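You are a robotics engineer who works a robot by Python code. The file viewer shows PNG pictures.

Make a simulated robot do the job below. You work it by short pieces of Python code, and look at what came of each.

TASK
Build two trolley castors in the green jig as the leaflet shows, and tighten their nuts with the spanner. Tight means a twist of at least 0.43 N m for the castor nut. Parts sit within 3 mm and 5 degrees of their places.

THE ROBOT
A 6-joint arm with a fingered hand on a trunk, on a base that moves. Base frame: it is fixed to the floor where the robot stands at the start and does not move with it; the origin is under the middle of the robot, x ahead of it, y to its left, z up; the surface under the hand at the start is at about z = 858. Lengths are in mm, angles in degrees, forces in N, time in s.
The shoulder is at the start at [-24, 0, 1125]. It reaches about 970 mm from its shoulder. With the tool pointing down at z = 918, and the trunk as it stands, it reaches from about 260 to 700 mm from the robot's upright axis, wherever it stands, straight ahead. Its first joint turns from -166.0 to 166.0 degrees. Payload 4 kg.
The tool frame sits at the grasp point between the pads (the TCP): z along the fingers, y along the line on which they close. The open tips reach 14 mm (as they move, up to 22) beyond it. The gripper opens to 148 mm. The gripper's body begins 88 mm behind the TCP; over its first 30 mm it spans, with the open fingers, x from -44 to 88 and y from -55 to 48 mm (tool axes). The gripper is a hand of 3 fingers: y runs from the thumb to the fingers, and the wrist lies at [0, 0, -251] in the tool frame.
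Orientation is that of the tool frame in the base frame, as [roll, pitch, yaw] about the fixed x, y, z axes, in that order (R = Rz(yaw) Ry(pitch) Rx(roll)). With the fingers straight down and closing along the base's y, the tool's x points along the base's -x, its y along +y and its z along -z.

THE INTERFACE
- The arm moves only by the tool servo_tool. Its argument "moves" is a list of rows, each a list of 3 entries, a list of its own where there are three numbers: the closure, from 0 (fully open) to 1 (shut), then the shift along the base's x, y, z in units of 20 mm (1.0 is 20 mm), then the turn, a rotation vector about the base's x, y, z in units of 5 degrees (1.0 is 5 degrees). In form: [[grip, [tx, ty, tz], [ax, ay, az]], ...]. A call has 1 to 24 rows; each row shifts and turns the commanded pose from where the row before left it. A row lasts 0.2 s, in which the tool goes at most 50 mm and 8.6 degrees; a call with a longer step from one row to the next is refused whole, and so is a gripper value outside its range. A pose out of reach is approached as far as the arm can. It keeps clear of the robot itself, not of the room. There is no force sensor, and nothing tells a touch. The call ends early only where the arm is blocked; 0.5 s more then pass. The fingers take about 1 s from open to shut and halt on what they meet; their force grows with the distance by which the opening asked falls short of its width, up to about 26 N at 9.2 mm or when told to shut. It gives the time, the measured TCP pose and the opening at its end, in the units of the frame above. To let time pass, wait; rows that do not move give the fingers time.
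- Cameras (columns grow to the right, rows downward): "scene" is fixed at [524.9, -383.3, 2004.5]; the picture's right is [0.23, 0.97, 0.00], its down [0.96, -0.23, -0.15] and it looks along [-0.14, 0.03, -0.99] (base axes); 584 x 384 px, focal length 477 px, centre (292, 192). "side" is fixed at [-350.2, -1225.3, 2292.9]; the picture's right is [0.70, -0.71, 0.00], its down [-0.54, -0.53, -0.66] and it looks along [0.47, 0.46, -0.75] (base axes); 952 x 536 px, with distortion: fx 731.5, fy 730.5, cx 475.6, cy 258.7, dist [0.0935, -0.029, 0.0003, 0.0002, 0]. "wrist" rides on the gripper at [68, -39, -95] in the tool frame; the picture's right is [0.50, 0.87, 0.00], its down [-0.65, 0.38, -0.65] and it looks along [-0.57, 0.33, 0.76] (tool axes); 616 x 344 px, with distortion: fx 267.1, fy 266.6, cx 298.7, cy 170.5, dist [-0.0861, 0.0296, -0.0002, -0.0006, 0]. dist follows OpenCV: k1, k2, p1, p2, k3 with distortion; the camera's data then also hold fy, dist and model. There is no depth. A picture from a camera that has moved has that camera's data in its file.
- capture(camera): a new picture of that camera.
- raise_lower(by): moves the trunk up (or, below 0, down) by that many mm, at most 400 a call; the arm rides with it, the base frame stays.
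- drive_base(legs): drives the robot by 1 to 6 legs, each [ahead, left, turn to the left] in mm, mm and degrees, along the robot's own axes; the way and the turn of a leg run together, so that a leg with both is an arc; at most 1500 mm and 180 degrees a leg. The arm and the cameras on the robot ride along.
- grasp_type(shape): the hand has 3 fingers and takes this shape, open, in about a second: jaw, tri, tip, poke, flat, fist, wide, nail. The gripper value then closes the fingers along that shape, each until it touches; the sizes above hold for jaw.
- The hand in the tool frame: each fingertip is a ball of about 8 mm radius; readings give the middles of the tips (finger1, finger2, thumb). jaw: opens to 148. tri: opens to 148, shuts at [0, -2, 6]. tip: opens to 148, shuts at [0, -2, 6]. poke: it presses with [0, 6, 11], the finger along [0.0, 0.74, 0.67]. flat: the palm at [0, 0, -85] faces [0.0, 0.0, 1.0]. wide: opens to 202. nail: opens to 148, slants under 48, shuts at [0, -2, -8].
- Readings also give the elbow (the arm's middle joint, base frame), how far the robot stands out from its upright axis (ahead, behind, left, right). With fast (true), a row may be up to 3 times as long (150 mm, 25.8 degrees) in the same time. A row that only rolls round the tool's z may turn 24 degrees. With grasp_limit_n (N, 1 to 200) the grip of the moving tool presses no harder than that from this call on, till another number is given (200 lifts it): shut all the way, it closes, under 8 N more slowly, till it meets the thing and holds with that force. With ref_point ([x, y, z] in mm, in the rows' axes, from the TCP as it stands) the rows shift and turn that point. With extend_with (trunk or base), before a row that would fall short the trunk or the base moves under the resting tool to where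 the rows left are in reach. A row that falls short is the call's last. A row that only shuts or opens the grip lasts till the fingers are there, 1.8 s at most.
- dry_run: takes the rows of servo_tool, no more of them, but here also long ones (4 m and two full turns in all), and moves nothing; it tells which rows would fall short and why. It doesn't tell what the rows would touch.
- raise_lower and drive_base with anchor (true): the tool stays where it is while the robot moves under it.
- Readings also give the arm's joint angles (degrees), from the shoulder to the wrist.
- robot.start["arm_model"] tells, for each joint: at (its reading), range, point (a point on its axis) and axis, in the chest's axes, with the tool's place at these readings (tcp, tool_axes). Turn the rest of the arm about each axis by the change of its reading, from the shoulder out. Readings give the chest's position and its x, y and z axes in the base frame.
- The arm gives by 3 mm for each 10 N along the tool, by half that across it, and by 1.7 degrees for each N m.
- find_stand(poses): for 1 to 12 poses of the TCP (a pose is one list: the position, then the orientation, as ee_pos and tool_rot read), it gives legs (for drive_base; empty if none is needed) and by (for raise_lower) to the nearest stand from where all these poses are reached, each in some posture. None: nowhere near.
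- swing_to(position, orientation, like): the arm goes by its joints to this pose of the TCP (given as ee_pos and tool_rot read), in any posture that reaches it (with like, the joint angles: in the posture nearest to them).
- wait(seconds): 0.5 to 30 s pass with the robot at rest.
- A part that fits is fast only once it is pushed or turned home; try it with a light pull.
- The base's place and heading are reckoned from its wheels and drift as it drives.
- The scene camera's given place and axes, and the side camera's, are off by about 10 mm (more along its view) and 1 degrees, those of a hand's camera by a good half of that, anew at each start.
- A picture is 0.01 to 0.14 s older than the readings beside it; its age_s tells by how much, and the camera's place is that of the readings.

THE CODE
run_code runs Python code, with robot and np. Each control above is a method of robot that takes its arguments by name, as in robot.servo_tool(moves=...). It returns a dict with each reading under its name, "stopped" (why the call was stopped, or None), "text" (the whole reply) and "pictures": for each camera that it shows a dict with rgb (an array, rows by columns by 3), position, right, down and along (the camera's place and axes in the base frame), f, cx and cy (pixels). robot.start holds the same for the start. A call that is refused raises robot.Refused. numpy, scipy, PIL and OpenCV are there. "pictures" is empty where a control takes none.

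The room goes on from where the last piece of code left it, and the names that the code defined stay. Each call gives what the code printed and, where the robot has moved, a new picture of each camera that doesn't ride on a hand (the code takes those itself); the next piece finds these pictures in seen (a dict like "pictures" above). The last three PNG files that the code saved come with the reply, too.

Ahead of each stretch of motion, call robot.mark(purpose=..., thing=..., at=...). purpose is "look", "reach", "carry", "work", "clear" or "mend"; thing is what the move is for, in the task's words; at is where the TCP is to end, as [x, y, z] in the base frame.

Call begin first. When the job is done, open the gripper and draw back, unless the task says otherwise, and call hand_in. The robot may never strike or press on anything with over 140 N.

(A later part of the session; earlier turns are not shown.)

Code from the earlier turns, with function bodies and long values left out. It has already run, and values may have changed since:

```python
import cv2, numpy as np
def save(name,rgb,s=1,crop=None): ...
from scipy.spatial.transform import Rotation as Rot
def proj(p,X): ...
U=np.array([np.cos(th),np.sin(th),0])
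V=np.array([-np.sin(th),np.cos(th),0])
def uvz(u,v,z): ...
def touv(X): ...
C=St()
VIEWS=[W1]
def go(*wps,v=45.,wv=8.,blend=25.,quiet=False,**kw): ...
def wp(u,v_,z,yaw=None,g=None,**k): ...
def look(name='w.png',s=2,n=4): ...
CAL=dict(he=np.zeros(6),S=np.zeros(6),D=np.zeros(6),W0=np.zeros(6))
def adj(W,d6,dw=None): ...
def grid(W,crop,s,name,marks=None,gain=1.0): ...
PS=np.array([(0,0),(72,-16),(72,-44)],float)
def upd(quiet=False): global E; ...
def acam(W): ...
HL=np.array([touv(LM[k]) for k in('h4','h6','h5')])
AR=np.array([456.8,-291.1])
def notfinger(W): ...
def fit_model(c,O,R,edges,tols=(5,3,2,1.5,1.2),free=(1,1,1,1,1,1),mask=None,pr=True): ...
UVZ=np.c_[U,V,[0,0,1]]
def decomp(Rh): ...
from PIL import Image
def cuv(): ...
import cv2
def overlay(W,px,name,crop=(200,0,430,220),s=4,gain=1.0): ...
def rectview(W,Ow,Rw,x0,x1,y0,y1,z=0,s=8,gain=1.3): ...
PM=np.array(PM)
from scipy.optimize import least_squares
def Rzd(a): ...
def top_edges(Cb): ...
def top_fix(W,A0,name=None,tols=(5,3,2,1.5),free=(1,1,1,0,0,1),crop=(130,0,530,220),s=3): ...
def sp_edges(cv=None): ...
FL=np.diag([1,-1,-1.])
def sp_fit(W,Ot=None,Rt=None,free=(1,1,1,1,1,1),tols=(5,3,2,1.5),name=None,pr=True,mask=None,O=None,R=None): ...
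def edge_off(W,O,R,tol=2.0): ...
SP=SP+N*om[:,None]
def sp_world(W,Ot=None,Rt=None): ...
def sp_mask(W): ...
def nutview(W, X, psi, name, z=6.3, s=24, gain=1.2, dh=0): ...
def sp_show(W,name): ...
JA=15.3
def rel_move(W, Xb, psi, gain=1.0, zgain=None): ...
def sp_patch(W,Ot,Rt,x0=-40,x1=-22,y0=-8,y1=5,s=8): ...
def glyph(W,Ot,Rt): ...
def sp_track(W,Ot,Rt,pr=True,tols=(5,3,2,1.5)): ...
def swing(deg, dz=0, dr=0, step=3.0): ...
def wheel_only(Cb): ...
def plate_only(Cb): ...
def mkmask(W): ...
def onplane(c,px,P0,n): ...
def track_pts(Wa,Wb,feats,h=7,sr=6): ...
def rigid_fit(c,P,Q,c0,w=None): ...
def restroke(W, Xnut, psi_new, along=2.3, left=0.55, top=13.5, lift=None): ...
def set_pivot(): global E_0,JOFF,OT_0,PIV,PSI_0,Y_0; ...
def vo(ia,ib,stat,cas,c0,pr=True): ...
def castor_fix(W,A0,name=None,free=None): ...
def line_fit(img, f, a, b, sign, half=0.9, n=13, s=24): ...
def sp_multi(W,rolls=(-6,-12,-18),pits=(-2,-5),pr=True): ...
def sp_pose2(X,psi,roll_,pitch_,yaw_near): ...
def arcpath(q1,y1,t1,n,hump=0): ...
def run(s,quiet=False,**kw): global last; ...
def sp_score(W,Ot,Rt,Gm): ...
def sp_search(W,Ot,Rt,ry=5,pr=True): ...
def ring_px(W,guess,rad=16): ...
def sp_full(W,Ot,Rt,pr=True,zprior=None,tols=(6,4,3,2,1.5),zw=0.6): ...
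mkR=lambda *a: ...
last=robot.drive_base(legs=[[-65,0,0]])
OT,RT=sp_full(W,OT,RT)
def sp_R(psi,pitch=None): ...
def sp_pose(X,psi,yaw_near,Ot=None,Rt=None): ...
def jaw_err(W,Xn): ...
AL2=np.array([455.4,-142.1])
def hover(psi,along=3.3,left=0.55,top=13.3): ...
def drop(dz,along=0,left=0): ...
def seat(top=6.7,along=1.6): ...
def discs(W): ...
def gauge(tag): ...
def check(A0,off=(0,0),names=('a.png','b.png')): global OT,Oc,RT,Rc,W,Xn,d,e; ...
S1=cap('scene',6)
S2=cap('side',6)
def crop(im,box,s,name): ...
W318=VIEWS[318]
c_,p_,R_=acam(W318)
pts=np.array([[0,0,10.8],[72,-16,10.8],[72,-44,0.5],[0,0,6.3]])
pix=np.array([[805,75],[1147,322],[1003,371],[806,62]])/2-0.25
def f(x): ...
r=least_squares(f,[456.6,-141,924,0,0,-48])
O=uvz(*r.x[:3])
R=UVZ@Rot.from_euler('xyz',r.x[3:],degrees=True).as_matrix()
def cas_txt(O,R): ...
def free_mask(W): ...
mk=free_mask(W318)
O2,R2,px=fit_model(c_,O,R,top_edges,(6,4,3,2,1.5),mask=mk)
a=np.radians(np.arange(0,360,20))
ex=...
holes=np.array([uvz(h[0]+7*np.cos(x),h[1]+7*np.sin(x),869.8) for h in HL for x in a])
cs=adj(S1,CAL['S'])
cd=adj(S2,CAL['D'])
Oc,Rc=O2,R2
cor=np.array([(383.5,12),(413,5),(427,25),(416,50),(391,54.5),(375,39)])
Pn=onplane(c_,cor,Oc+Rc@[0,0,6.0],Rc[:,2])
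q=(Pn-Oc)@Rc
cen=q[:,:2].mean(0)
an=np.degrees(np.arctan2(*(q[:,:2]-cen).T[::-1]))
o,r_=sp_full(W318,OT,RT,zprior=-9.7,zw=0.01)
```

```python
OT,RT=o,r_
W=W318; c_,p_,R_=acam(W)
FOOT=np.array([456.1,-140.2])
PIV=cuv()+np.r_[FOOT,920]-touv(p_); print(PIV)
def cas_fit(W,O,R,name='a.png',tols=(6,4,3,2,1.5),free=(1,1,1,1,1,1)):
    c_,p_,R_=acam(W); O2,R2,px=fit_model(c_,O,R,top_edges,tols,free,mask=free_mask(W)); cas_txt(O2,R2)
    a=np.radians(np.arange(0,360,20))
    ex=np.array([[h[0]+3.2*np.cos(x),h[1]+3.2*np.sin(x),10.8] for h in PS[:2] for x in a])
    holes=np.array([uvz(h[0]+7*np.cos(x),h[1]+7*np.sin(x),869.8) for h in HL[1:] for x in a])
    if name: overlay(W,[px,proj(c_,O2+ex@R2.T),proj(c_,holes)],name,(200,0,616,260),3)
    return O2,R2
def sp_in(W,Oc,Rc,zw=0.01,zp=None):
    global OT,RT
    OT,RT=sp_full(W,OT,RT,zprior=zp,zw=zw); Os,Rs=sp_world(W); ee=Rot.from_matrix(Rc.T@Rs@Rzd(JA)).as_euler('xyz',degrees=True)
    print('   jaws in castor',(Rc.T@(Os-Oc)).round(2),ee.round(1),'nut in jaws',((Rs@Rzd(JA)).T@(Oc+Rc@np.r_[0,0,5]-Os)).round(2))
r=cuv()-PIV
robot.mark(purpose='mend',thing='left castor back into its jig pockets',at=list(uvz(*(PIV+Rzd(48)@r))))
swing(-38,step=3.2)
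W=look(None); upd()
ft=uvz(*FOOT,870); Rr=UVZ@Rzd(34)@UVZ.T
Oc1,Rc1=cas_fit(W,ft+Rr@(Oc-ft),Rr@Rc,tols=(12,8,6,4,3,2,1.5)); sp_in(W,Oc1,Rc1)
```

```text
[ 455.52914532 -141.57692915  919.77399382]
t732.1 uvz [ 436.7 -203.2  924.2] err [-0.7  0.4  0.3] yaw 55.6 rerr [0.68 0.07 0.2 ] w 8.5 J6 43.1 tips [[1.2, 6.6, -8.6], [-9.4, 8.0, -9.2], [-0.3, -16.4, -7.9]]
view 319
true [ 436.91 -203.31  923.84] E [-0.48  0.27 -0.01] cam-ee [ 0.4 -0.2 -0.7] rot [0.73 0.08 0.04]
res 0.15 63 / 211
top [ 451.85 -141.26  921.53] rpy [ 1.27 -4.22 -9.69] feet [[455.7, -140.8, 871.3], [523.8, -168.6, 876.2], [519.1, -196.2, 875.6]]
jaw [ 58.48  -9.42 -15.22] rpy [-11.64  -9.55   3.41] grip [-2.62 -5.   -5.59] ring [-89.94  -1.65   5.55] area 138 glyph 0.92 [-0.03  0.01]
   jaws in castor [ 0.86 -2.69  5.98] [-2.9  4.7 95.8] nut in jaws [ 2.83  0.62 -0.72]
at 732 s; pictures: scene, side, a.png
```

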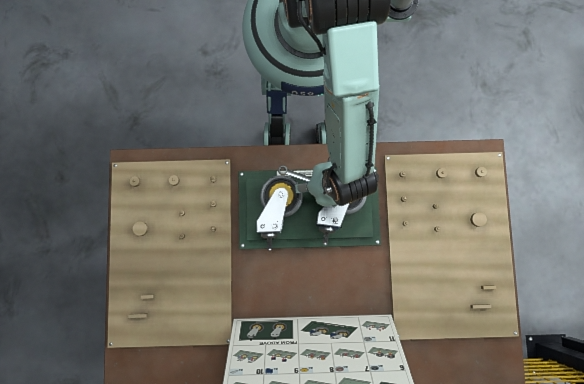

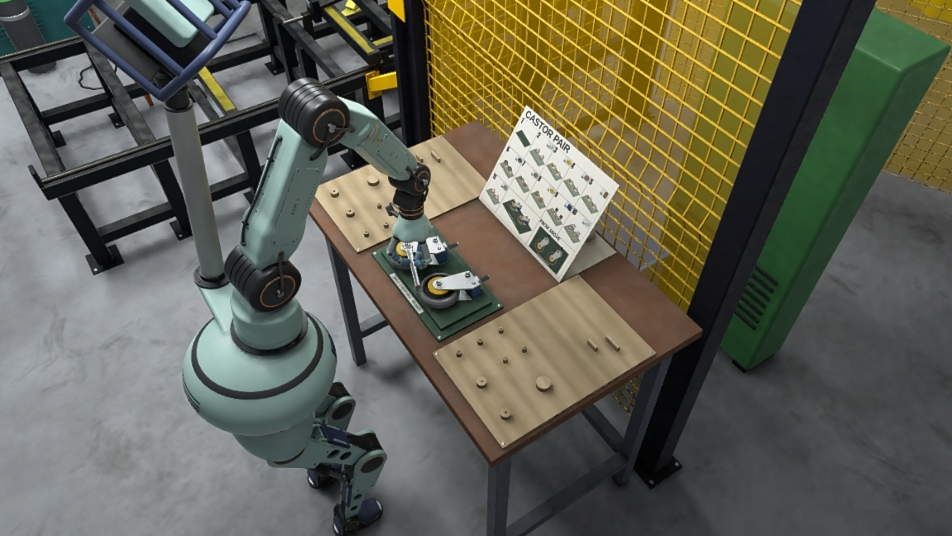

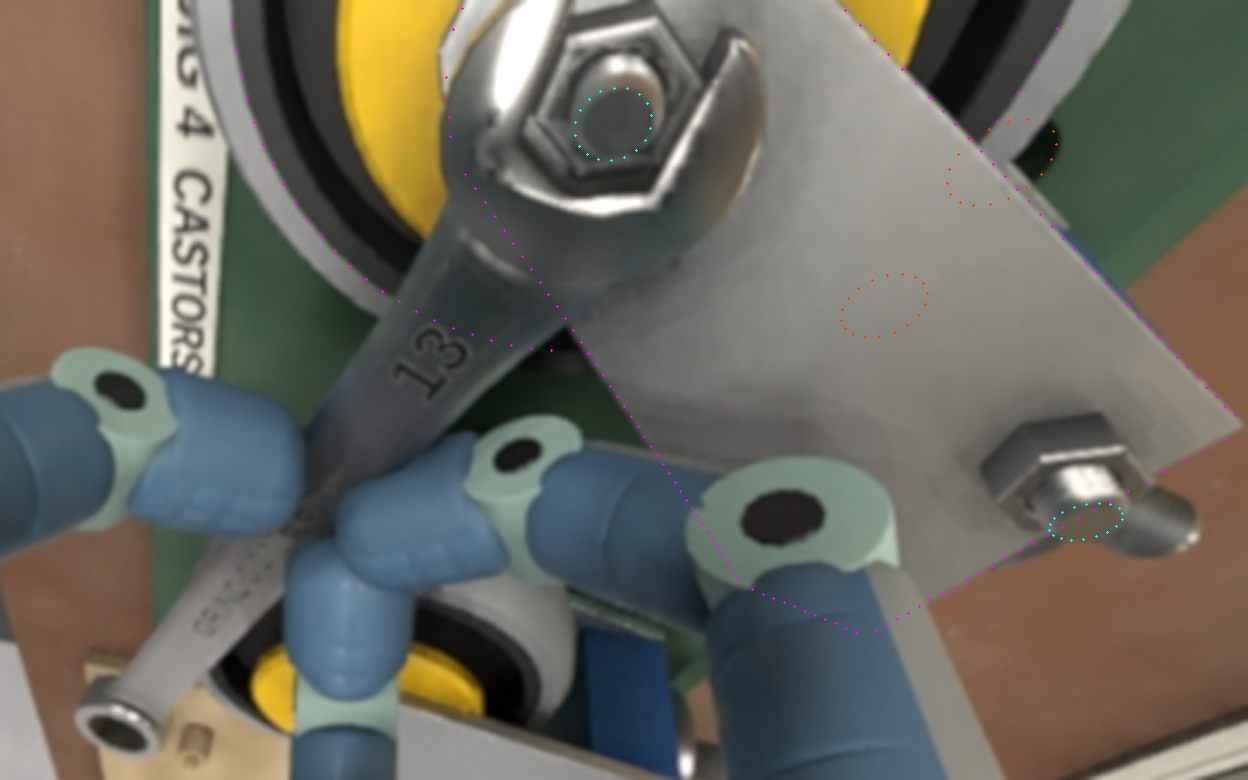

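```python
Os_,Rs_=cas_fit(VIEWS[317],uvz(457,-140.5,920.2),UVZ,name=None)
Os_,Rs_=cas_fit(VIEWS[316],uvz(456,-141,920.2),UVZ,name=None)
swing(-7.5,step=2.5); swing(-2.4,step=0.4)
W=look(None); upd()
Rr=UVZ@Rzd(9.5)@UVZ.T
Oc2,Rc2=cas_fit(W,ft+Rr@(Oc1-ft),Rr@Rc1,tols=(12,8,6,4,3,2,1.5)); sp_in(W,Oc2,Rc2)
```

```text
res 0.09 62 / 217
top [ 457.29 -141.37  919.85] rpy [ 0.98 -0.25  0.36] feet [[457.5, -140.5, 869.5], [529.6, -156.1, 869.5], [529.8, -184.0, 869.0]]
res 0.09 64 / 217
top [ 456.69 -141.93  920.39] rpy [1.56 0.92 0.4 ] feet [[455.9, -140.6, 870.0], [528.0, -156.1, 868.4], [528.1, -184.0, 867.7]]
t733.1 uvz [ 445.1 -204.6  924.8] err [-0.5  0.8  0.9] yaw 63.1 rerr [ 0.86  0.1  -0.1 ] w 8.5 J6 37.4 tips [[1.2, 6.6, -8.6], [-9.4, 8.0, -9.2], [-0.3, -16.4, -7.9]]
t734.5 uvz [ 449.4 -205.4  923.2] err [ 1.1  0.4 -0.7] yaw 65.5 rerr [ 0.5  -0.08  0.06] w 8.6 J6 36.2 tips [[1.2, 6.6, -8.6], [-10.0, 7.5, -9.3], [0.2, -16.3, -9.1]]
view 320
true [ 449.73 -204.93  923.31] E [ 1.4   0.85 -0.54] cam-ee [0.6 0.9 0.2] rot [ 0.68 -0.19 -0.07]
res 0.15 64 / 215
top [ 455.57 -141.43  920.05] rpy [ 1.32 -0.45  0.04] feet [[456.0, -140.3, 869.7], [528.0, -156.2, 869.9], [528.0, -184.2, 869.2]]
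jaw [ 58.21  -6.46 -13.02] rpy [-7.88 -8.37  1.79] grip [-3.16 -3.72 -4.61] ring [-90.76  -2.59   4.62] area 148 glyph 0.90 [-0.04  0.05]
   jaws in castor [ 1.39 -3.85  4.77] [-3.4  5.5 94.2] nut in jaws [3.9  1.07 0.68]
at 735 s; pictures: scene, side, a.png
```

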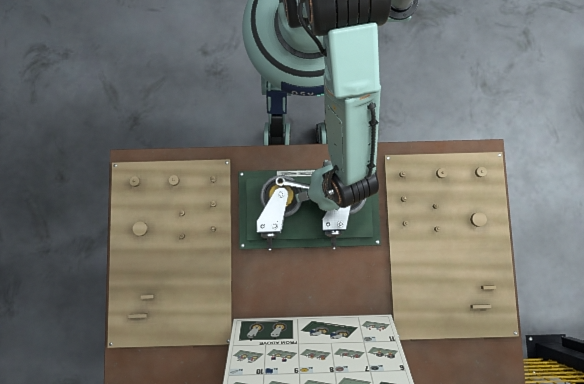

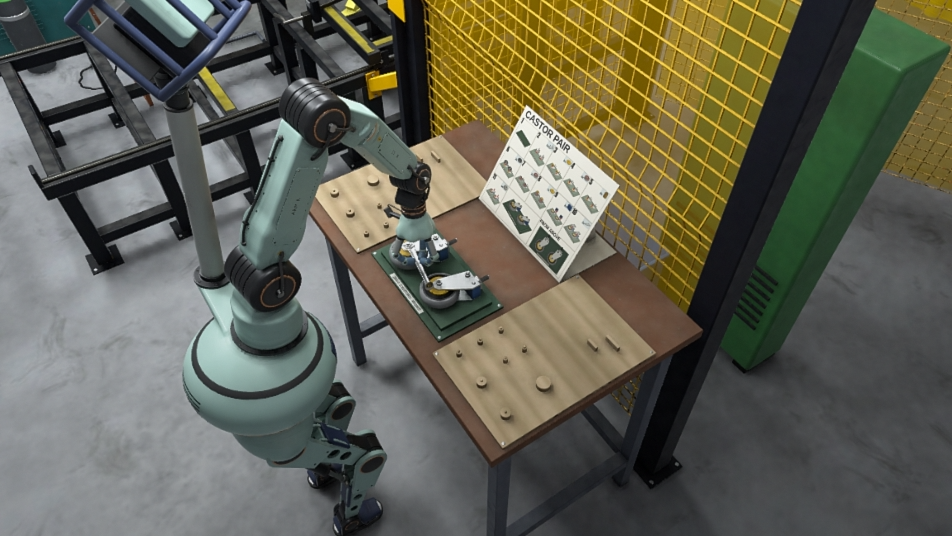

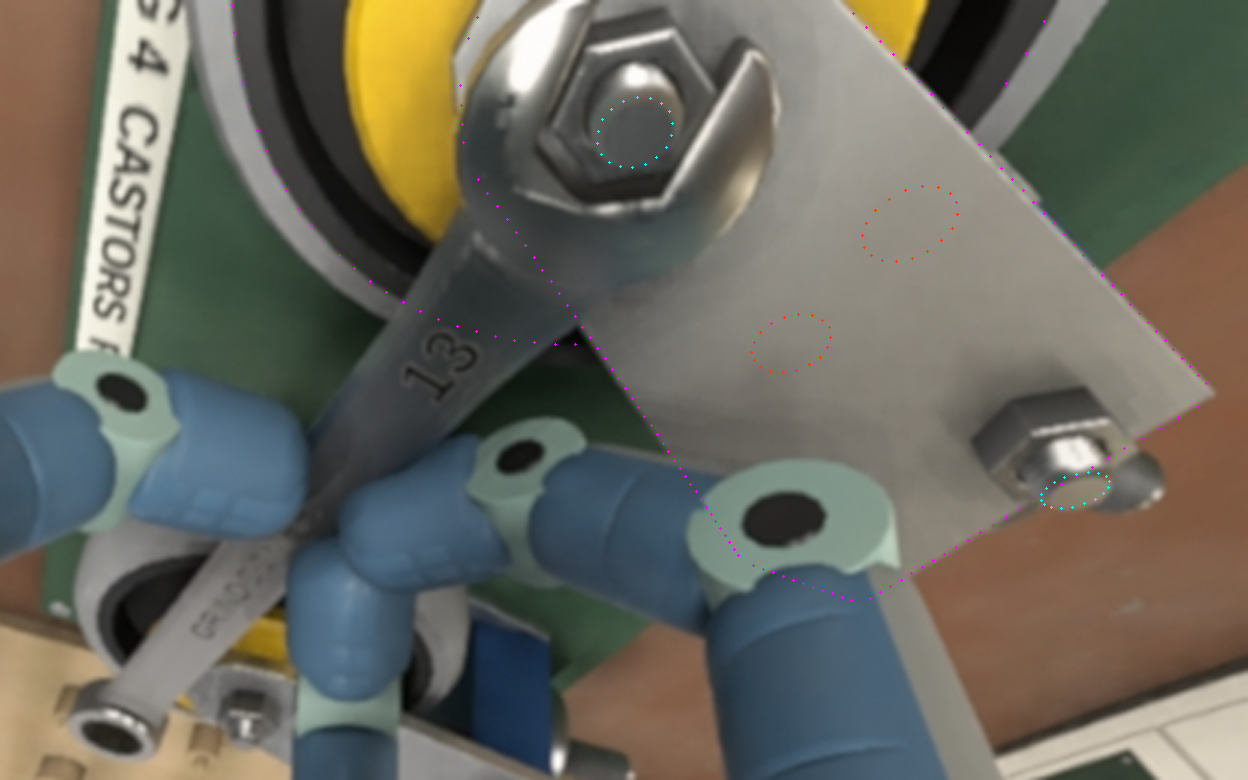

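```python
am=robot.start['arm_model']
print(am if not isinstance(am,dict) else {k:v for k,v in am.items() if k!='joints'})
for j in (am['joints'] if isinstance(am,dict) and 'joints' in am else []): print(j)
for i in (279,285,288,291,310,317,318,320):
    Wv=VIEWS[i]; print(i,'yaw %.1f'%Wv['cmd'][1],touv(Wv['cmd'][0]).round(1),Wv['r']['joint angles'])
print(last['text'])
print(U,V,C.t)
```

```text
{'at': [18.46, 4.52, 0.0, 92.19, 2.48, 76.07, -108.9], 'range': [[-164.0, 164.0], [-84.0, 118.0], [0.0, 0.0], [2.0, 147.0], [-164.0, 164.0], [-115.0, 115.0], [-172.0, 172.0]], 'point': [[30.0, 0.0, -167.5], [30.0, 0.0, 0.0], [38.4, -2.8, 112.0], [93.9, -21.3, 370.2], [202.3, -57.5, 395.1], [423.7, -131.4, 367.7], [433.0, -131.4, 298.3]], 'axis': [[0.0, 0.0, -1.0], [0.3166, 0.9486, 0.0], [0.0, 0.0, 0.0], [0.3166, 0.9486, 0.0], [0.9421, -0.3144, -0.1168], [0.3211, 0.9461, 0.043], [0.1327, 0.0, -0.9912]], 'slides': [False, False, False, False, False, False, False], 'tcp': [457.0, -131.4, 119.2], 'tool_axes': [[-0.9912, 0.0, -0.1327], [0.0, 1.0, 0.0], [0.1327, 0.0, -0.9912]]}
279 yaw 267.9 [433.3 -76.7 929.5] [-26.2, 6.9, 0.0, 145.5, -15.1, 14.0, -149.6]
285 yaw 191.9 [ 509.3 -101.5  930.7] [-22.1, 14.4, 0.0, 130.8, -21.7, 27.3, -72.6]
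288 yaw 253.1 [450.  -72.7 933.8] [-26.4, 7.8, 0.0, 142.5, -16.8, 16.5, -133.0]
291 yaw 191.1 [ 510.5 -101.7  931.1] [-21.8, 14.4, 0.0, 131.0, -21.2, 26.5, -72.4]
310 yaw 77.8 [ 461.6 -203.3  926.1] [-7.3, 17.2, 0.0, 124.5, -15.2, 37.3, 20.2]
317 yaw 77.6 [ 462.4 -206.6  923.6] [-8.8, 17.3, 0.0, 125.5, -21.5, 35.9, 27.0]
318 yaw 17.6 [ 403.1 -179.3  923.9] [-8.0, 14.9, 0.0, 129.6, -4.6, 39.9, 72.3]
320 yaw 65.5 [ 448.3 -205.8  923.9] [-8.4, 16.8, 0.0, 126.0, -18.3, 37.7, 36.2]
time: 734.5
ee_pos: [398.2, -292.6, 923.2]
tool_rot: [-177.3, 11.7, 65.9]
width: 8.6
shape: nail
fingertips: [[1.2, 6.6, -8.6], [-10.0, 7.5, -9.3], [0.2, -16.3, -9.1]]
joint angles: [-8.4, 16.8, 0.0, 126.0, -18.3, 37.7, 36.2]
elbow: [221.2, -245.0, 1449.2]
joints allow a turn about the tool's z of: [130.0, -210.0]
trunk travel left (down, up): [-275.0, 42.0]
robot x, y, heading: [58.5, -230.7, -12.0]
stands out: [423.0, 278.0, 355.0, 260.0]
chest position: [8.0, -219.7, 1129.3]
chest axes: [[0.9697, -0.2053, -0.1324], [0.2071, 0.9783, 0.0], [0.1296, -0.0274, 0.9912]]
[ 0.97904547 -0.20364175  0.        ] [0.20364175 0.97904547 0.        ] [-11.33274381   5.25509765]
at 735 s; pictures: none, as the robot has not moved
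```

```python
for i in range(292,314):
    Wv=VIEWS[i]; print(i,'t %.0f'%Wv['r']['time'],'yaw %.1f'%Wv['cmd'][1],'g %.2f'%Wv['cmd'][2],touv(Wv['cmd'][0]).round(1),Wv['r']['tool_rot'],Wv['r']['width'],Wv['r']['fingertips'])
o1,r1=sp_search(VIEWS[291],np.array([60.,-7,-5.]),FL@Rot.from_euler('xyz',[0,0,0],degrees=True).as_matrix())
sp_full(VIEWS[291],o1,r1,zw=0.01)
print(np.round(SP[::6],1).tolist())
save('w.png',np.vstack([np.hstack([VIEWS[a]['rgb'] for a in row]) for row in ((291,298),(300,302),(304,320))]),1)
```

```text
292 t 694 yaw 194.7 g 1.00 [508.1 -98.4 931.1] [-173.4, 2.5, -165.5] 8.3 [[5.8, 4.3, -7.9], [-5.3, 4.0, -7.9], [0.7, -20.6, -7.9]]
293 t 696 yaw 254.3 g 1.00 [447.8 -72.8 937.8] [-173.0, 2.6, -105.6] 8.3 [[5.8, 4.3, -7.9], [-5.3, 4.0, -7.9], [0.7, -20.6, -7.9]]
294 t 698 yaw 254.3 g 1.00 [447.7 -73.6 933.6] [-173.0, 2.6, -105.7] 8.4 [[7.0, 4.0, -9.3], [-5.3, 4.0, -7.9], [0.7, -20.6, -7.9]]
295 t 699 yaw 254.3 g 1.00 [447.4 -72.2 937.6] [-173.0, 2.6, -105.7] 7.6 [[6.3, 2.9, -8.9], [-5.2, 3.2, -9.1], [0.1, -19.5, -7.7]]
296 t 701 yaw 254.7 g 1.00 [ 492.8 -231.2  936.7] [-168.3, 4.4, -105.2] 7.6 [[6.3, 2.9, -8.9], [-5.2, 3.2, -9.1], [0.1, -19.5, -7.7]]
297 t 706 yaw 74.7 g 1.00 [ 493.9 -231.   940. ] [-166.6, 5.8, 75.2] 7.6 [[6.3, 2.9, -8.9], [-5.2, 3.2, -9.1], [0.1, -19.5, -7.7]]
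298 t 708 yaw 74.7 g 1.00 [ 491.4 -231.   923.7] [-166.6, 5.8, 74.9] 7.6 [[6.3, 2.9, -8.9], [-5.2, 3.2, -9.1], [0.1, -19.5, -7.7]]
299 t 709 yaw 74.7 g 0.80 [ 491.4 -231.   923.7] [-166.6, 5.8, 74.9] 30.3 [[20.6, 12.4, -7.4], [-19.8, 11.6, -8.3], [0.4, -23.9, -7.5]]
300 t 710 yaw 77.5 g 0.78 [ 488.2 -231.9  920. ] [179.8, -0.3, 77.5] 31.5 [[21.5, 11.7, -7.7], [-20.4, 11.8, -8.2], [0.3, -23.6, -7.9]]
301 t 711 yaw 77.5 g 0.78 [ 486.4 -230.4  916.6] [179.9, -0.3, 77.5] 31.5 [[21.5, 11.7, -7.7], [-20.4, 11.8, -8.2], [0.3, -23.6, -7.9]]
302 t 712 yaw 77.5 g 1.00 [ 486.4 -230.4  916.6] [179.9, -0.3, 77.4] 17.9 [[10.8, 7.1, -6.8], [-15.9, 9.2, -8.1], [0.1, -21.1, -8.2]]
303 t 713 yaw 77.5 g 1.00 [ 486.4 -230.4  916.6] [179.9, -0.3, 77.5] 12.8 [[2.6, 6.2, -10.9], [-10.4, 5.6, -11.7], [-0.2, -17.8, -8.2]]
304 t 714 yaw 77.5 g 1.00 [ 486.4 -230.4  922.6] [179.9, -0.3, 77.5] 12.3 [[2.6, 6.2, -10.9], [-9.6, 6.3, -11.4], [-0.2, -17.8, -8.2]]
305 t 715 yaw 77.5 g 1.00 [ 486.4 -230.4  927.6] [179.8, -0.3, 77.5] 11.5 [[2.8, 6.0, -10.1], [-9.6, 6.3, -11.4], [-0.2, -17.8, -8.2]]
306 t 717 yaw 77.5 g 1.00 [ 486.4 -230.4  947.6] [179.9, -0.3, 77.4] 11.6 [[2.8, 6.0, -10.1], [-9.6, 6.3, -11.4], [-0.2, -17.8, -8.2]]
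307 t 718 yaw 78.0 g 1.00 [ 457.2 -205.   937.3] [-175.5, 8.4, 78.0] 11.6 [[3.4, 5.5, -10.2], [-8.8, 5.7, -10.8], [-0.2, -17.8, -8.2]]
308 t 719 yaw 77.8 g 1.00 [ 462.  -205.7  931.9] [-175.5, 8.8, 78.1] 11.6 [[3.4, 5.5, -10.2], [-8.8, 5.7, -10.8], [-0.2, -17.8, -8.2]]
309 t 720 yaw 77.8 g 1.00 [ 462.2 -205.7  928.9] [-175.5, 8.8, 78.1] 11.5 [[3.4, 5.5, -10.2], [-9.4, 4.9, -11.0], [-0.2, -17.8, -8.2]]
310 t 721 yaw 77.8 g 1.00 [ 461.6 -203.3  926.1] [-175.5, 8.8, 78.1] 11.5 [[3.4, 5.5, -10.2], [-9.4, 4.9, -11.0], [-0.2, -17.8, -8.2]]
311 t 722 yaw 77.8 g 1.00 [ 462.4 -204.4  926.1] [-175.5, 8.8, 78.1] 11.5 [[3.4, 5.5, -10.2], [-9.4, 4.9, -11.0], [-0.2, -17.8, -8.2]]
312 t 723 yaw 77.8 g 1.00 [ 463.3 -204.5  926.1] [-175.5, 8.8, 78.1] 11.5 [[3.4, 5.5, -10.2], [-9.4, 4.9, -11.0], [-0.2, -17.8, -8.2]]
313 t 724 yaw 77.8 g 1.00 [ 463.3 -204.5  923.3] [-175.5, 8.8, 78.1] 11.1 [[3.1, 5.9, -8.3], [-9.4, 4.9, -11.0], [-0.2, -17.8, -8.2]]
jaw [ 60.92 -13.9   -9.17] rpy [ 1.39 -3.83  3.39] grip [-0.81 -9.33 -5.5 ] ring [-88.78  -5.13  -3.43] glyph (array([2.43410629, 0.22330107]), np.float32(0.8923667))
jaw [ 62.49 -13.17  -5.52] rpy [-7.25 -2.08  3.23] grip [ 0.65 -8.85 -3.88] ring [-87.37  -5.45  -4.32] area 178 glyph 0.93 [-0.01  0.  ]
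[[-0.8, -7.1, 0.0], [5.4, -5.2, 0.0], [-4.7, 6.7, 0.0], [2.4, 8.6, 0.0], [-6.8, 2.8, 0.0], [-2.7, -6.4, 0.0], [-2.5, -14.7, -0.4], [6.5, -12.8, -0.4], [-1.3, 15.1, -0.4], [-9.5, 12.5, -0.4], [-145.2, 5.0, 4.3], [-154.9, 5.1, 4.3], [-154.9, -4.7, 4.3], [-145.2, -4.6, 4.3], [-151.1, 10.6, 4.3], [-160.8, -1.2, 4.3], [-148.3, -10.0, 4.3], [-20.8, -9.8, -0.3], [-34.5, -8.5, -0.3]]
at 735 s; pictures: w.png
```

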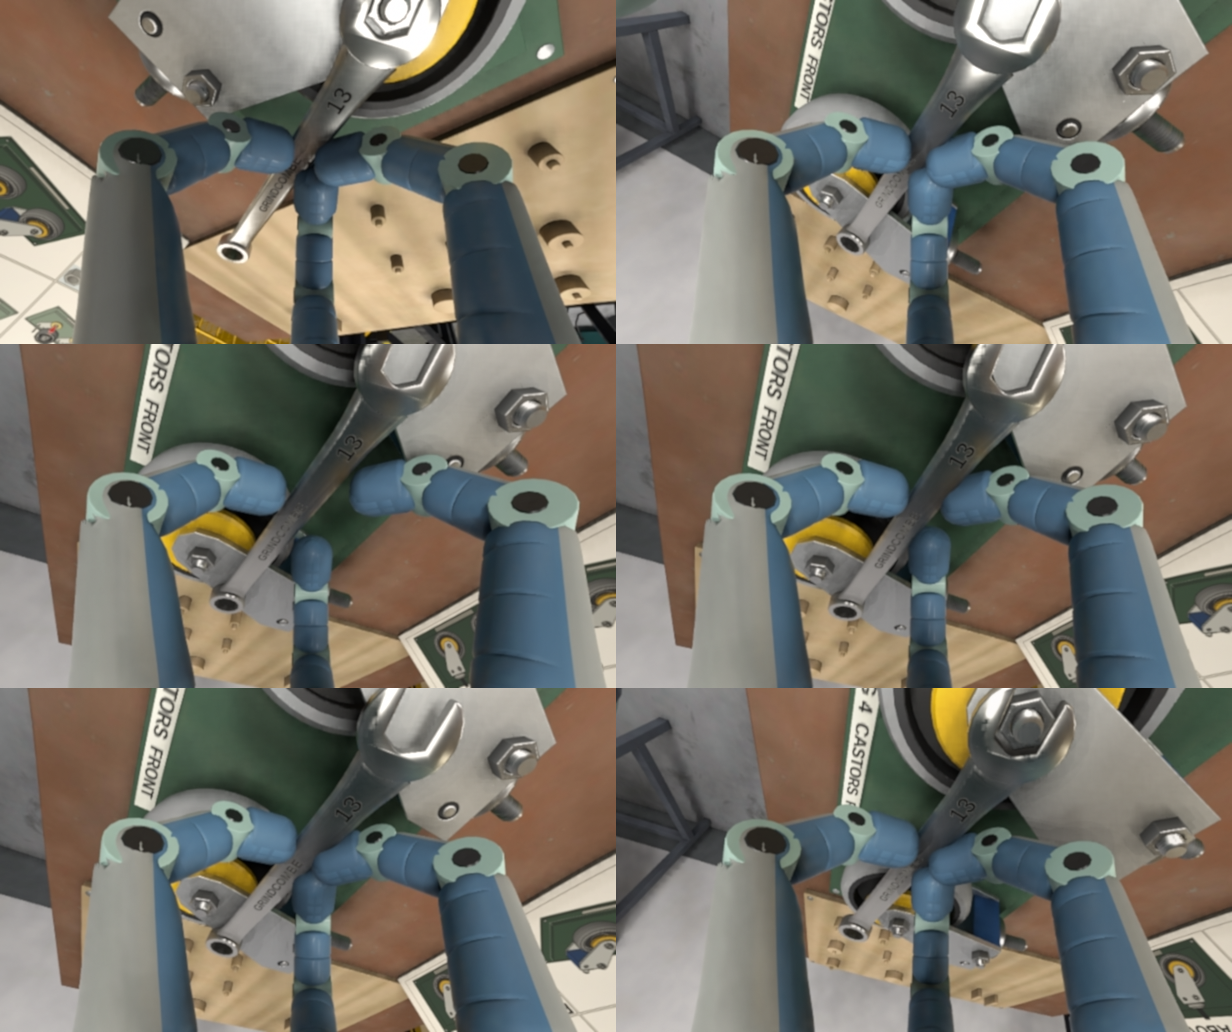

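```python
ims=[]
for i,(O_,R__) in ((317,cas_fit(VIEWS[317],uvz(457,-140.5,920.2),UVZ,name=None)),(318,(O2,R2)),(320,(Oc2,Rc2))):
    im,f=rectview(VIEWS[i],O_,R__,-11,11,-11,11,z=6.0,s=20,gain=1.1)
    for h,col in ((43.6,(255,0,255)),(35.3,(0,255,255))):
        a=np.radians(np.arange(7)*60+h);cv2.polylines(im,[np.array([f((7.3*np.cos(x),7.3*np.sin(x))) for x in a])],False,col,1,cv2.LINE_AA)
    ims.append(im)
Image.fromarray(np.hstack(ims)).save('a.png')
for i in (300,301):
    Wv=VIEWS[i]; c_,p_,R_=acam(Wv); z0=p_[2]-925.2
    o1,r1=sp_search(Wv,np.array([60.,-7,z0]),FL@Rot.from_euler('xyz',[0,0,0],degrees=True).as_matrix(),ry=8,pr=False)
    for zp in (z0-2,z0-1,z0,z0+1):
        o2,r2=sp_full(Wv,o1,r1,zprior=zp,zw=12,pr=False); Os,Rs=sp_world(Wv,o2,r2)
        print(i,'jaw',touv(Os).round(1),'ring top',touv(Os+Rs@[-150,0.2,4.3]).round(1),Rot.from_matrix(UVZ.T@Rs).as_euler('xyz',degrees=True).round(1))
grid(VIEWS[318],(205,215,275,265),14,'b.png')
```

```text
res 0.09 62 / 217
top [ 457.28 -141.37  919.83] rpy [ 0.96 -0.28  0.36] feet [[457.5, -140.5, 869.4], [529.6, -156.1, 869.5], [529.8, -184.1, 869.1]]
300 jaw [ 482.7 -167.5  927.7] ring top [ 480.8 -317.5  929.5] [ 0.5 -1.  89.3]
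300 jaw [ 483.3 -167.9  926.2] ring top [ 480.9 -317.9  929.3] [ 0.4 -0.4 89.2]
300 jaw [ 484.  -168.3  924.6] ring top [ 480.9 -318.3  929.1] [ 0.   0.1 88.9]
300 jaw [ 484.7 -168.7  923.1] ring top [ 481.  -318.6  928.9] [-0.5  0.6 88.7]
301 jaw [ 482.7 -167.   927.7] ring top [ 480.6 -317.   929.6] [ 0.8 -0.9 89.2]
301 jaw [ 483.4 -167.5  926.1] ring top [ 480.7 -317.5  929.4] [ 0.6 -0.4 89. ]
301 jaw [ 484.2 -167.9  924.6] ring top [ 480.8 -317.9  929.1] [ 0.2  0.1 88.8]
301 jaw [ 484.9 -168.4  923.1] ring top [ 480.9 -318.3  928.9] [-0.4  0.6 88.5]
at 735 s; pictures: a.png, b.png
```

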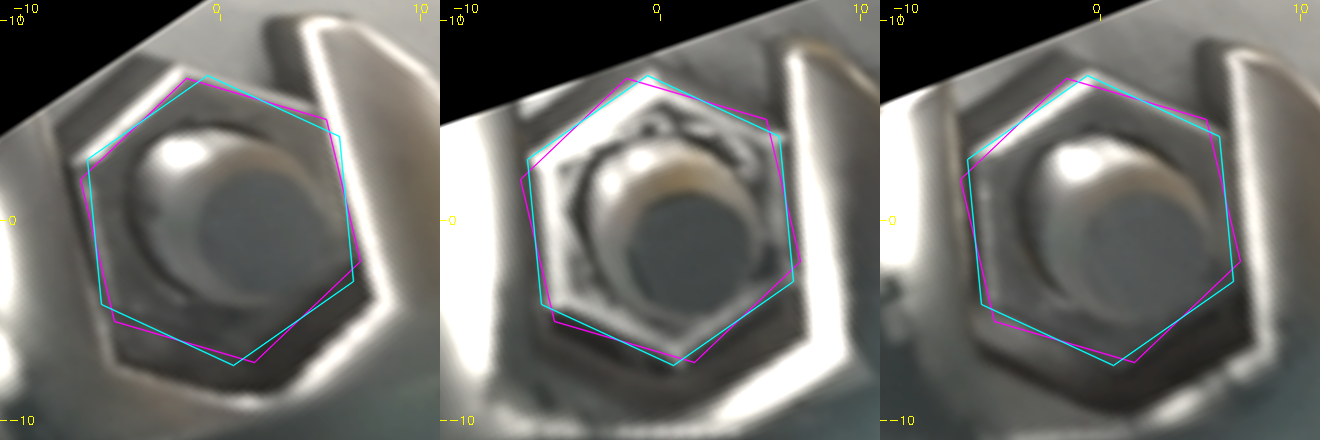

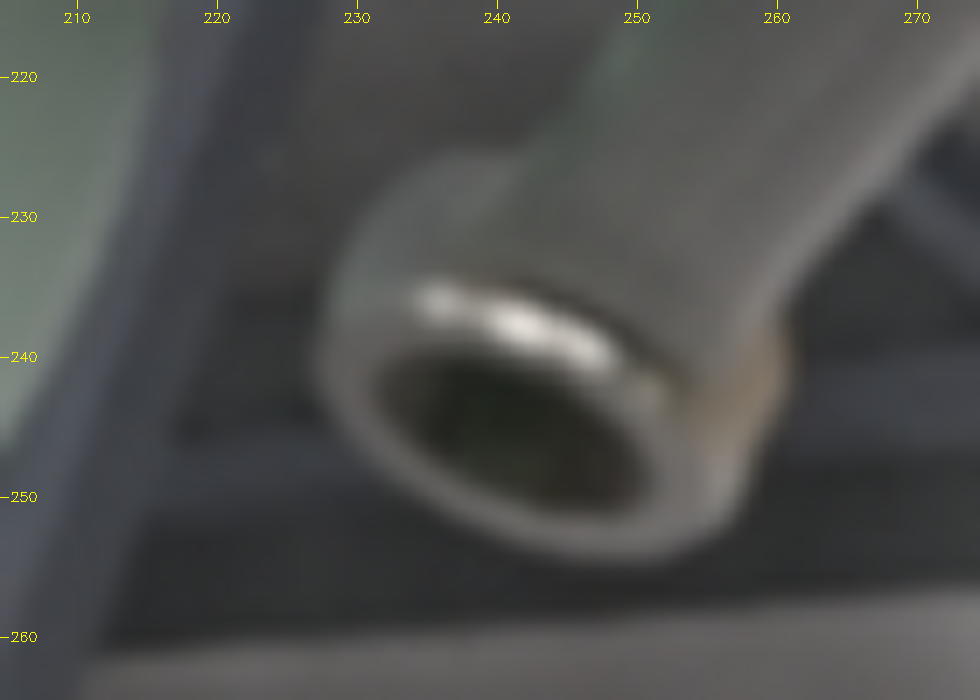

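```python
W=VIEWS[320]; OT,RT=sp_full(W,OT,RT,zprior=-5.3,zw=12)
for i in (301,303): print(i,touv(acam(VIEWS[i])[1]).round(2))
PITCH=0.0
Xl=uvz(483.5,-167.5,925.2)
q,y,t=rel_move(W,Xl,89.0); PITCH=6.0
q0=cuv(); print(q.round(1),y,t)
robot.mark(purpose='mend',thing='spanner, laid down for a deeper grip',at=list(uvz(*q)))
go(wp(*(q0+[0,0,6.5]),C.yaw,1.0,v=2.2,b=0),wp(*(q0+[0,0,14]),C.yaw,1.0,v=5,b=3),wp(*(q+[0,0,15]),y,1.0,v=10,t=t,b=6),wp(*(q+[0,0,4]),y,1.0,v=6,t=t,b=0),wp(*q,y,1.0,v=2,t=t),wv=4)
W=look('w.png'); upd()
OT,RT=sp_full(W,OT,RT,zprior=-5.3,zw=12); Os,Rs=sp_world(W)
print('jaw',touv(Os).round(1),'ring top',touv(Os+Rs@[-150,0.2,4.3]).round(1),Rot.from_matrix(UVZ.T@Rs).as_euler('xyz',degrees=True).round(1))
```

```text
jaw [ 58.56  -6.96 -13.99] rpy [-7.74 -8.63  1.94] grip [-2.77 -4.06 -5.3 ] ring [-90.32  -2.7    4.33] area 148 glyph 0.90 [-0.04  0.04]
301 [ 487.65 -229.66  916.04]
303 [ 487.88 -229.77  916.05]
[ 485.3 -228.6  920.1] 75.95152192411885 [-9.20181287  8.01368598]
t737.6 uvz [ 484.6 -229.   921.9] err [-0.7 -0.4  1.8] yaw 76.0 rerr [ 0.38 -0.12  0.13] w 7.9 J6 15.2 tips [[3.8, 6.2, -6.7], [-8.7, 3.6, -10.1], [-0.4, -16.9, -7.1]]
view 321
true [ 485.5  -228.85  921.43] E [ 0.21 -0.24  1.33] cam-ee [ 1.8  0.3 -0.9] rot [ 0.54 -0.09  0.14]
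jaw [ 60.23  -9.53 -16.61] rpy [ -6.7  -11.08   2.85] grip [-0.61 -5.67 -5.28] ring [-87.64  -2.88   8.06] area 157 glyph 0.36 [-2.25  0.91]
jaw [ 479.9 -166.4  929.6] ring top [ 479.2 -316.5  927.5] [ 1.3 -2.4 89.8]
at 738 s; pictures: scene, side, w.png
```

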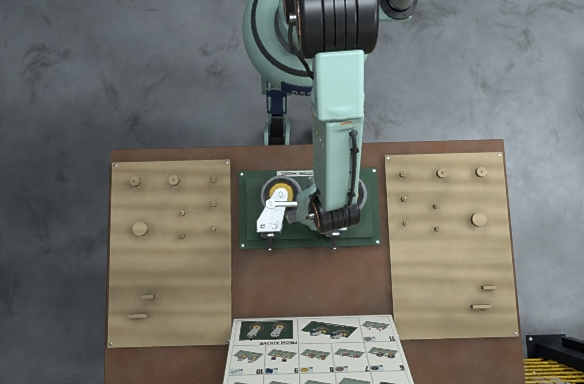

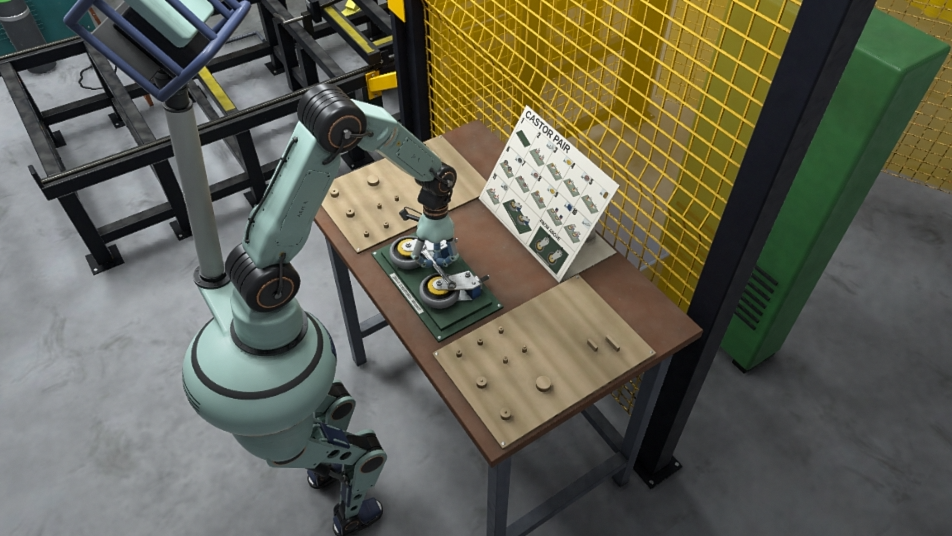

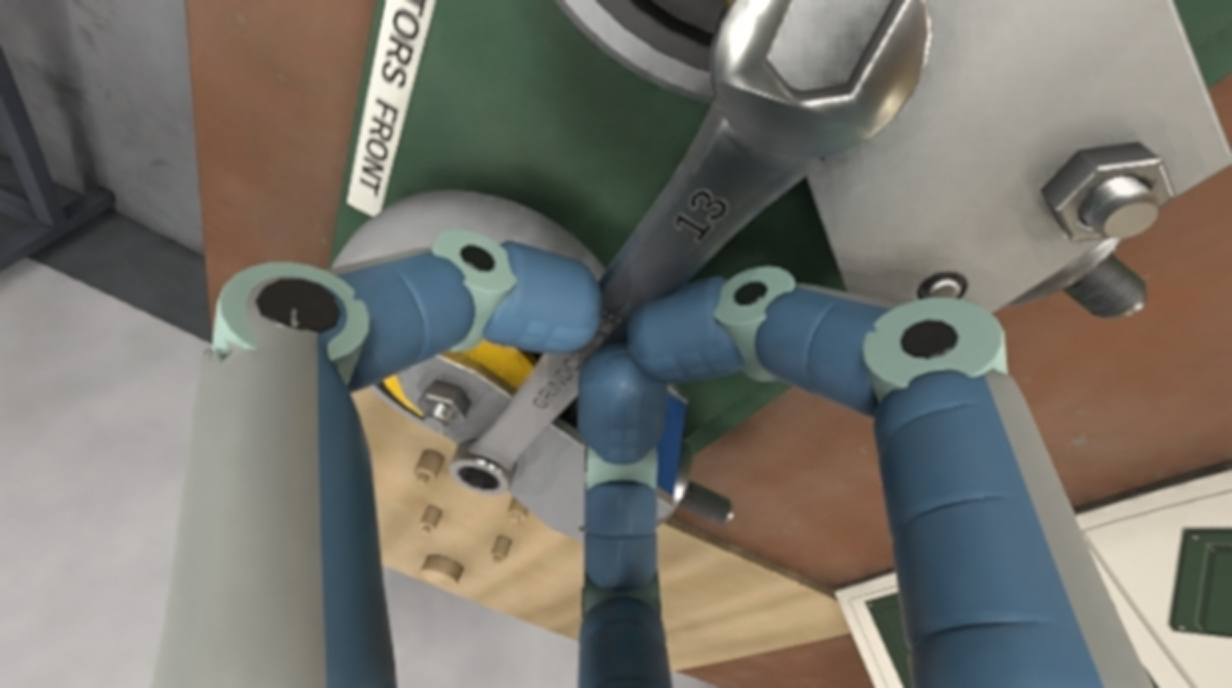

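```python
for zp in (-6,-5,-4,-3,-2):
    g0=np.array([0.,-6.5,zp]); R0_=FL@Rot.from_euler('xyz',[-7,-11,2.5],degrees=True).as_matrix()
    o1,r1=sp_search(W,g0-R0_@[-62,-0.9,0.5],R0_,pr=False)
    o2,r2=sp_full(W,o1,r1,zprior=zp,zw=12); Os,Rs=sp_world(W,o2,r2)
    print('    jaw',touv(Os).round(1),'ring top',touv(Os+Rs@[-150,0.2,4.3]).round(1),Rot.from_matrix(UVZ.T@Rs).as_euler('xyz',degrees=True).round(1))
OT,RT=sp_full(W,o2,r2,zw=0.01); sp_show(W,'a.png')
Ow,Rw=top_fix(W,AL2,'b.png',crop=(330,0,616,200),s=4)
```

```text
jaw [ 64.22 -10.49 -16.15] rpy [-6.81 -9.98  2.83] grip [ 3.17 -6.64 -5.99] ring [-84.1   -3.88   5.67] area 157 glyph 0.86 [-0.01  0.01]
    jaw [ 479.  -162.5  928.6] ring top [ 478.7 -312.6  929.5] [ 1.2 -1.3 89.9]
jaw [ 63.86  -9.88 -14.69] rpy [-7.01 -9.56  2.66] grip [ 2.72 -6.21 -5.  ] ring [-84.64  -3.71   6.03] area 157 glyph 0.88 [-0.02  0.01]
    jaw [ 479.4 -163.1  927.2] ring top [ 478.8 -313.2  929.2] [ 0.9 -0.9 89.8]
jaw [ 63.47  -9.29 -13.22] rpy [-7.03 -9.13  2.49] grip [ 2.25 -5.79 -3.98] ring [-85.19  -3.55   6.38] area 157 glyph 0.90 [-0.02 -0.01]
    jaw [ 479.8 -163.8  925.7] ring top [ 478.9 -313.8  928.9] [ 0.9 -0.4 89.7]
jaw [ 63.12  -8.59 -11.8 ] rpy [-7.09 -8.72  2.26] grip [ 1.83 -5.33 -3.  ] ring [-85.7   -3.43   6.75] area 157 glyph 0.90 [-0.04  0.04]
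    jaw [ 480.3 -164.3  924.3] ring top [ 478.9 -314.3  928.6] [ 0.8 -0.  89.5]
jaw [ 62.7   -7.87 -10.37] rpy [-7.23 -8.32  2.04] grip [ 1.33 -4.85 -2.  ] ring [-86.26  -3.29   7.15] area 157 glyph 0.90 [-0.01  0.1 ]
    jaw [ 480.8 -165.   922.9] ring top [ 479.  -315.   928.3] [ 0.6  0.4 89.4]
jaw [ 62.68  -7.82 -10.26] rpy [-7.28 -8.29  2.03] grip [ 1.3  -4.82 -1.92] ring [-86.3   -3.29   7.18] area 157 glyph 0.90 [-0.02  0.09]
res 0.26 29 / 203
plate off [ 2.22  2.39 -0.5 ] hd -0.21
at 738 s; pictures: a.png, b.png
```

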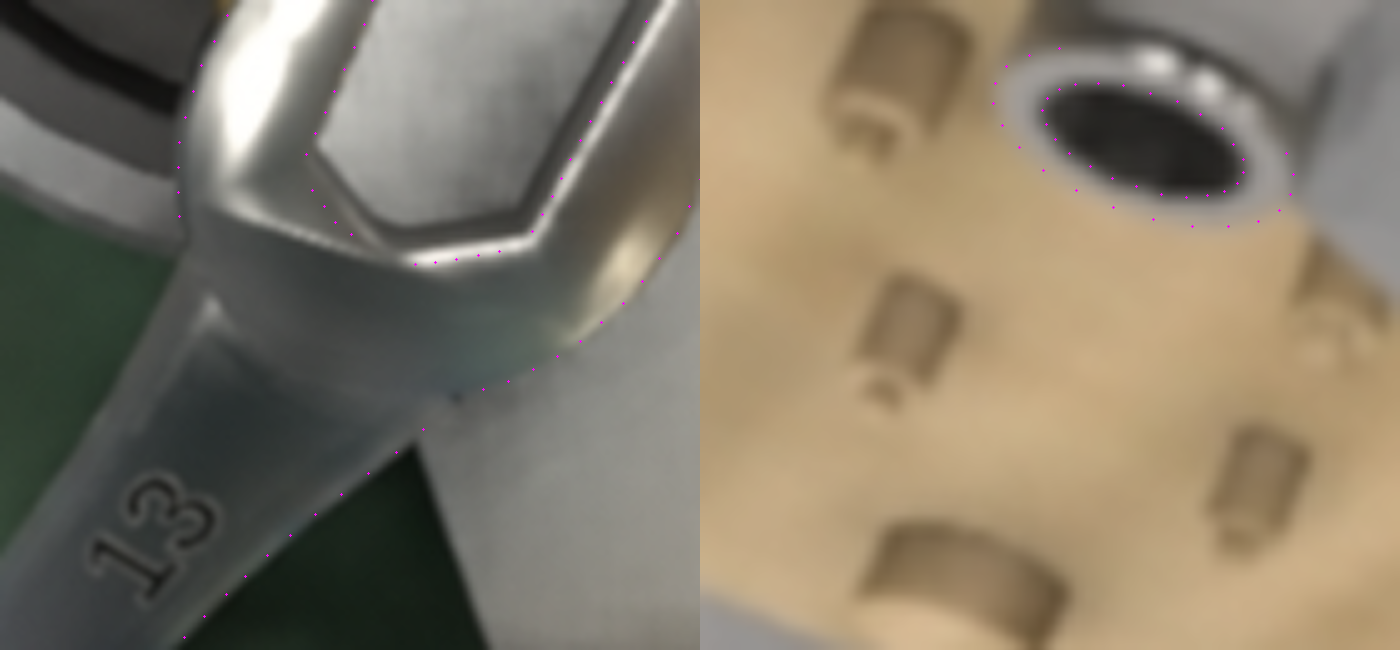

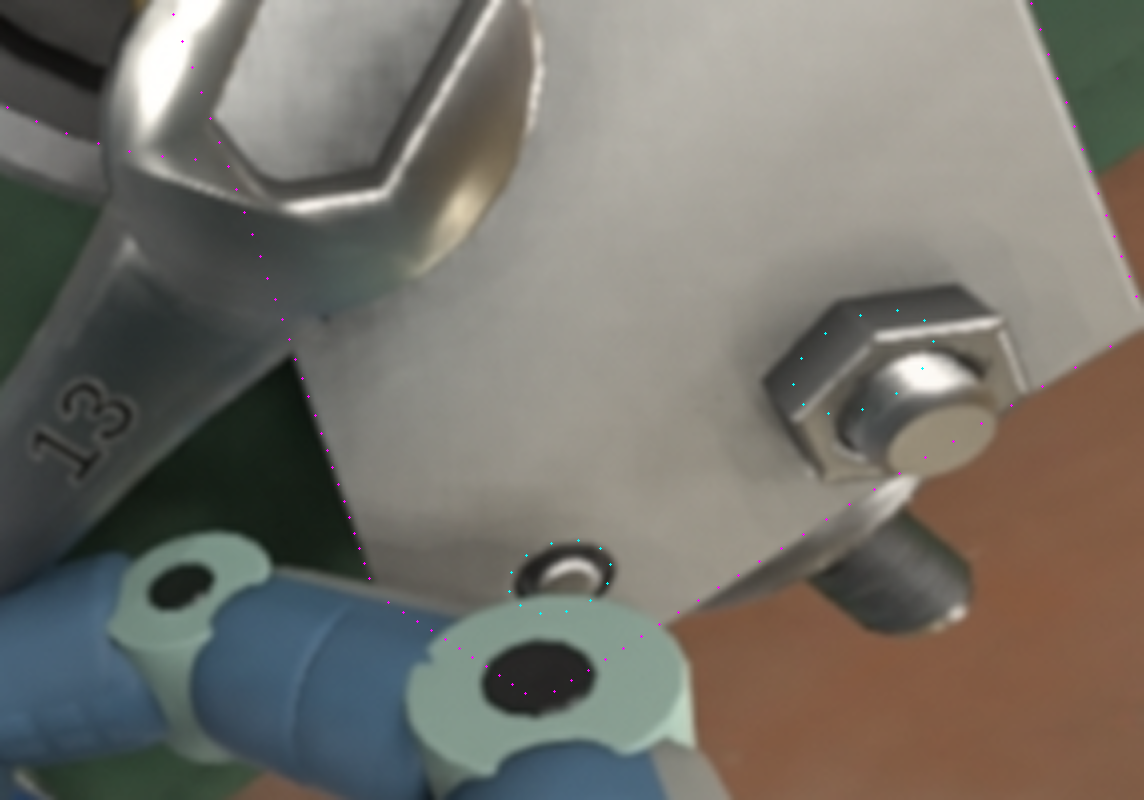

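```python
Gp=np.array([480.2,-164.2])+(Rzd(89.5)@[-61,-0.9,0])[:2]
yw=89.5-np.degrees(np.arctan2(U[1],U[0]))*-1-0.0
Rh=UVZ@Rzd(89.5)@FL; yw,t=decomp(Rh); print(yw,t)
tcp=np.r_[Gp,0]-touv(Rh@np.array([-0.5,-6.4,0])); tcp[2]=915.5; tcp[:2]-=[0.8,0.3]; print(tcp)
robot.mark(purpose='mend',thing='spanner, deeper grip',at=list(uvz(*tcp)))
go(dict(g=0.8),quiet=True)
go(wp(*tcp,yw,0.79,v=2.5,t=np.zeros(2)),wv=3.5)
W=look('w.png'); upd(); c_,p_,R_=acam(W); z0=p_[2]-924.7
o1,r1=sp_search(W,np.array([60.,-7,z0]),FL@Rot.from_euler('xyz',[0,0,0],degrees=True).as_matrix(),ry=8,pr=False)
OT,RT=sp_full(W,o1,r1,zprior=z0,zw=12); Os,Rs=sp_world(W)
print('    jaw',touv(Os).round(1),'ring top',touv(Os+Rs@[-150,0.2,4.3]).round(1),Rot.from_matrix(UVZ.T@Rs).as_euler('xyz',degrees=True).round(1))
Ow,Rw=top_fix(W,AL2,None)
```

```text
77.75 [-0.  0.]
[ 486.17176664 -225.06140005  915.5       ]
t740.2 uvz [ 485.7 -226.2  914.5] err [-0.4 -1.2 -1. ] yaw 77.8 rerr [ 0.6  -0.11 -0.05] w 30.8 J6 -3.1 tips [[22.4, 13.2, -6.5], [-20.2, 10.7, -8.7], [0.2, -24.3, -8.2]]
view 322
true [ 486.46 -225.18  914.44] E [ 0.29 -0.12 -1.06] cam-ee [ 1.4  2.1 -0.1] rot [ 0.63 -0.18  0.18]
jaw [ 63.58 -10.48  -8.98] rpy [0.56 0.72 3.58] grip [  1.77  -5.7  -10.25] ring [-86.07  -1.27 -15.17] area 204 glyph 0.89 [-0.02 -0.07]
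    jaw [ 476.3 -161.6  924.1] ring top [ 484.7 -311.4  928.7] [ 0.3  0.1 93.3]
res 0.25 31 / 202
plate off [ 1.55  1.95 -1.11] hd 0.02
at 740 s; pictures: scene, side, w.png
```

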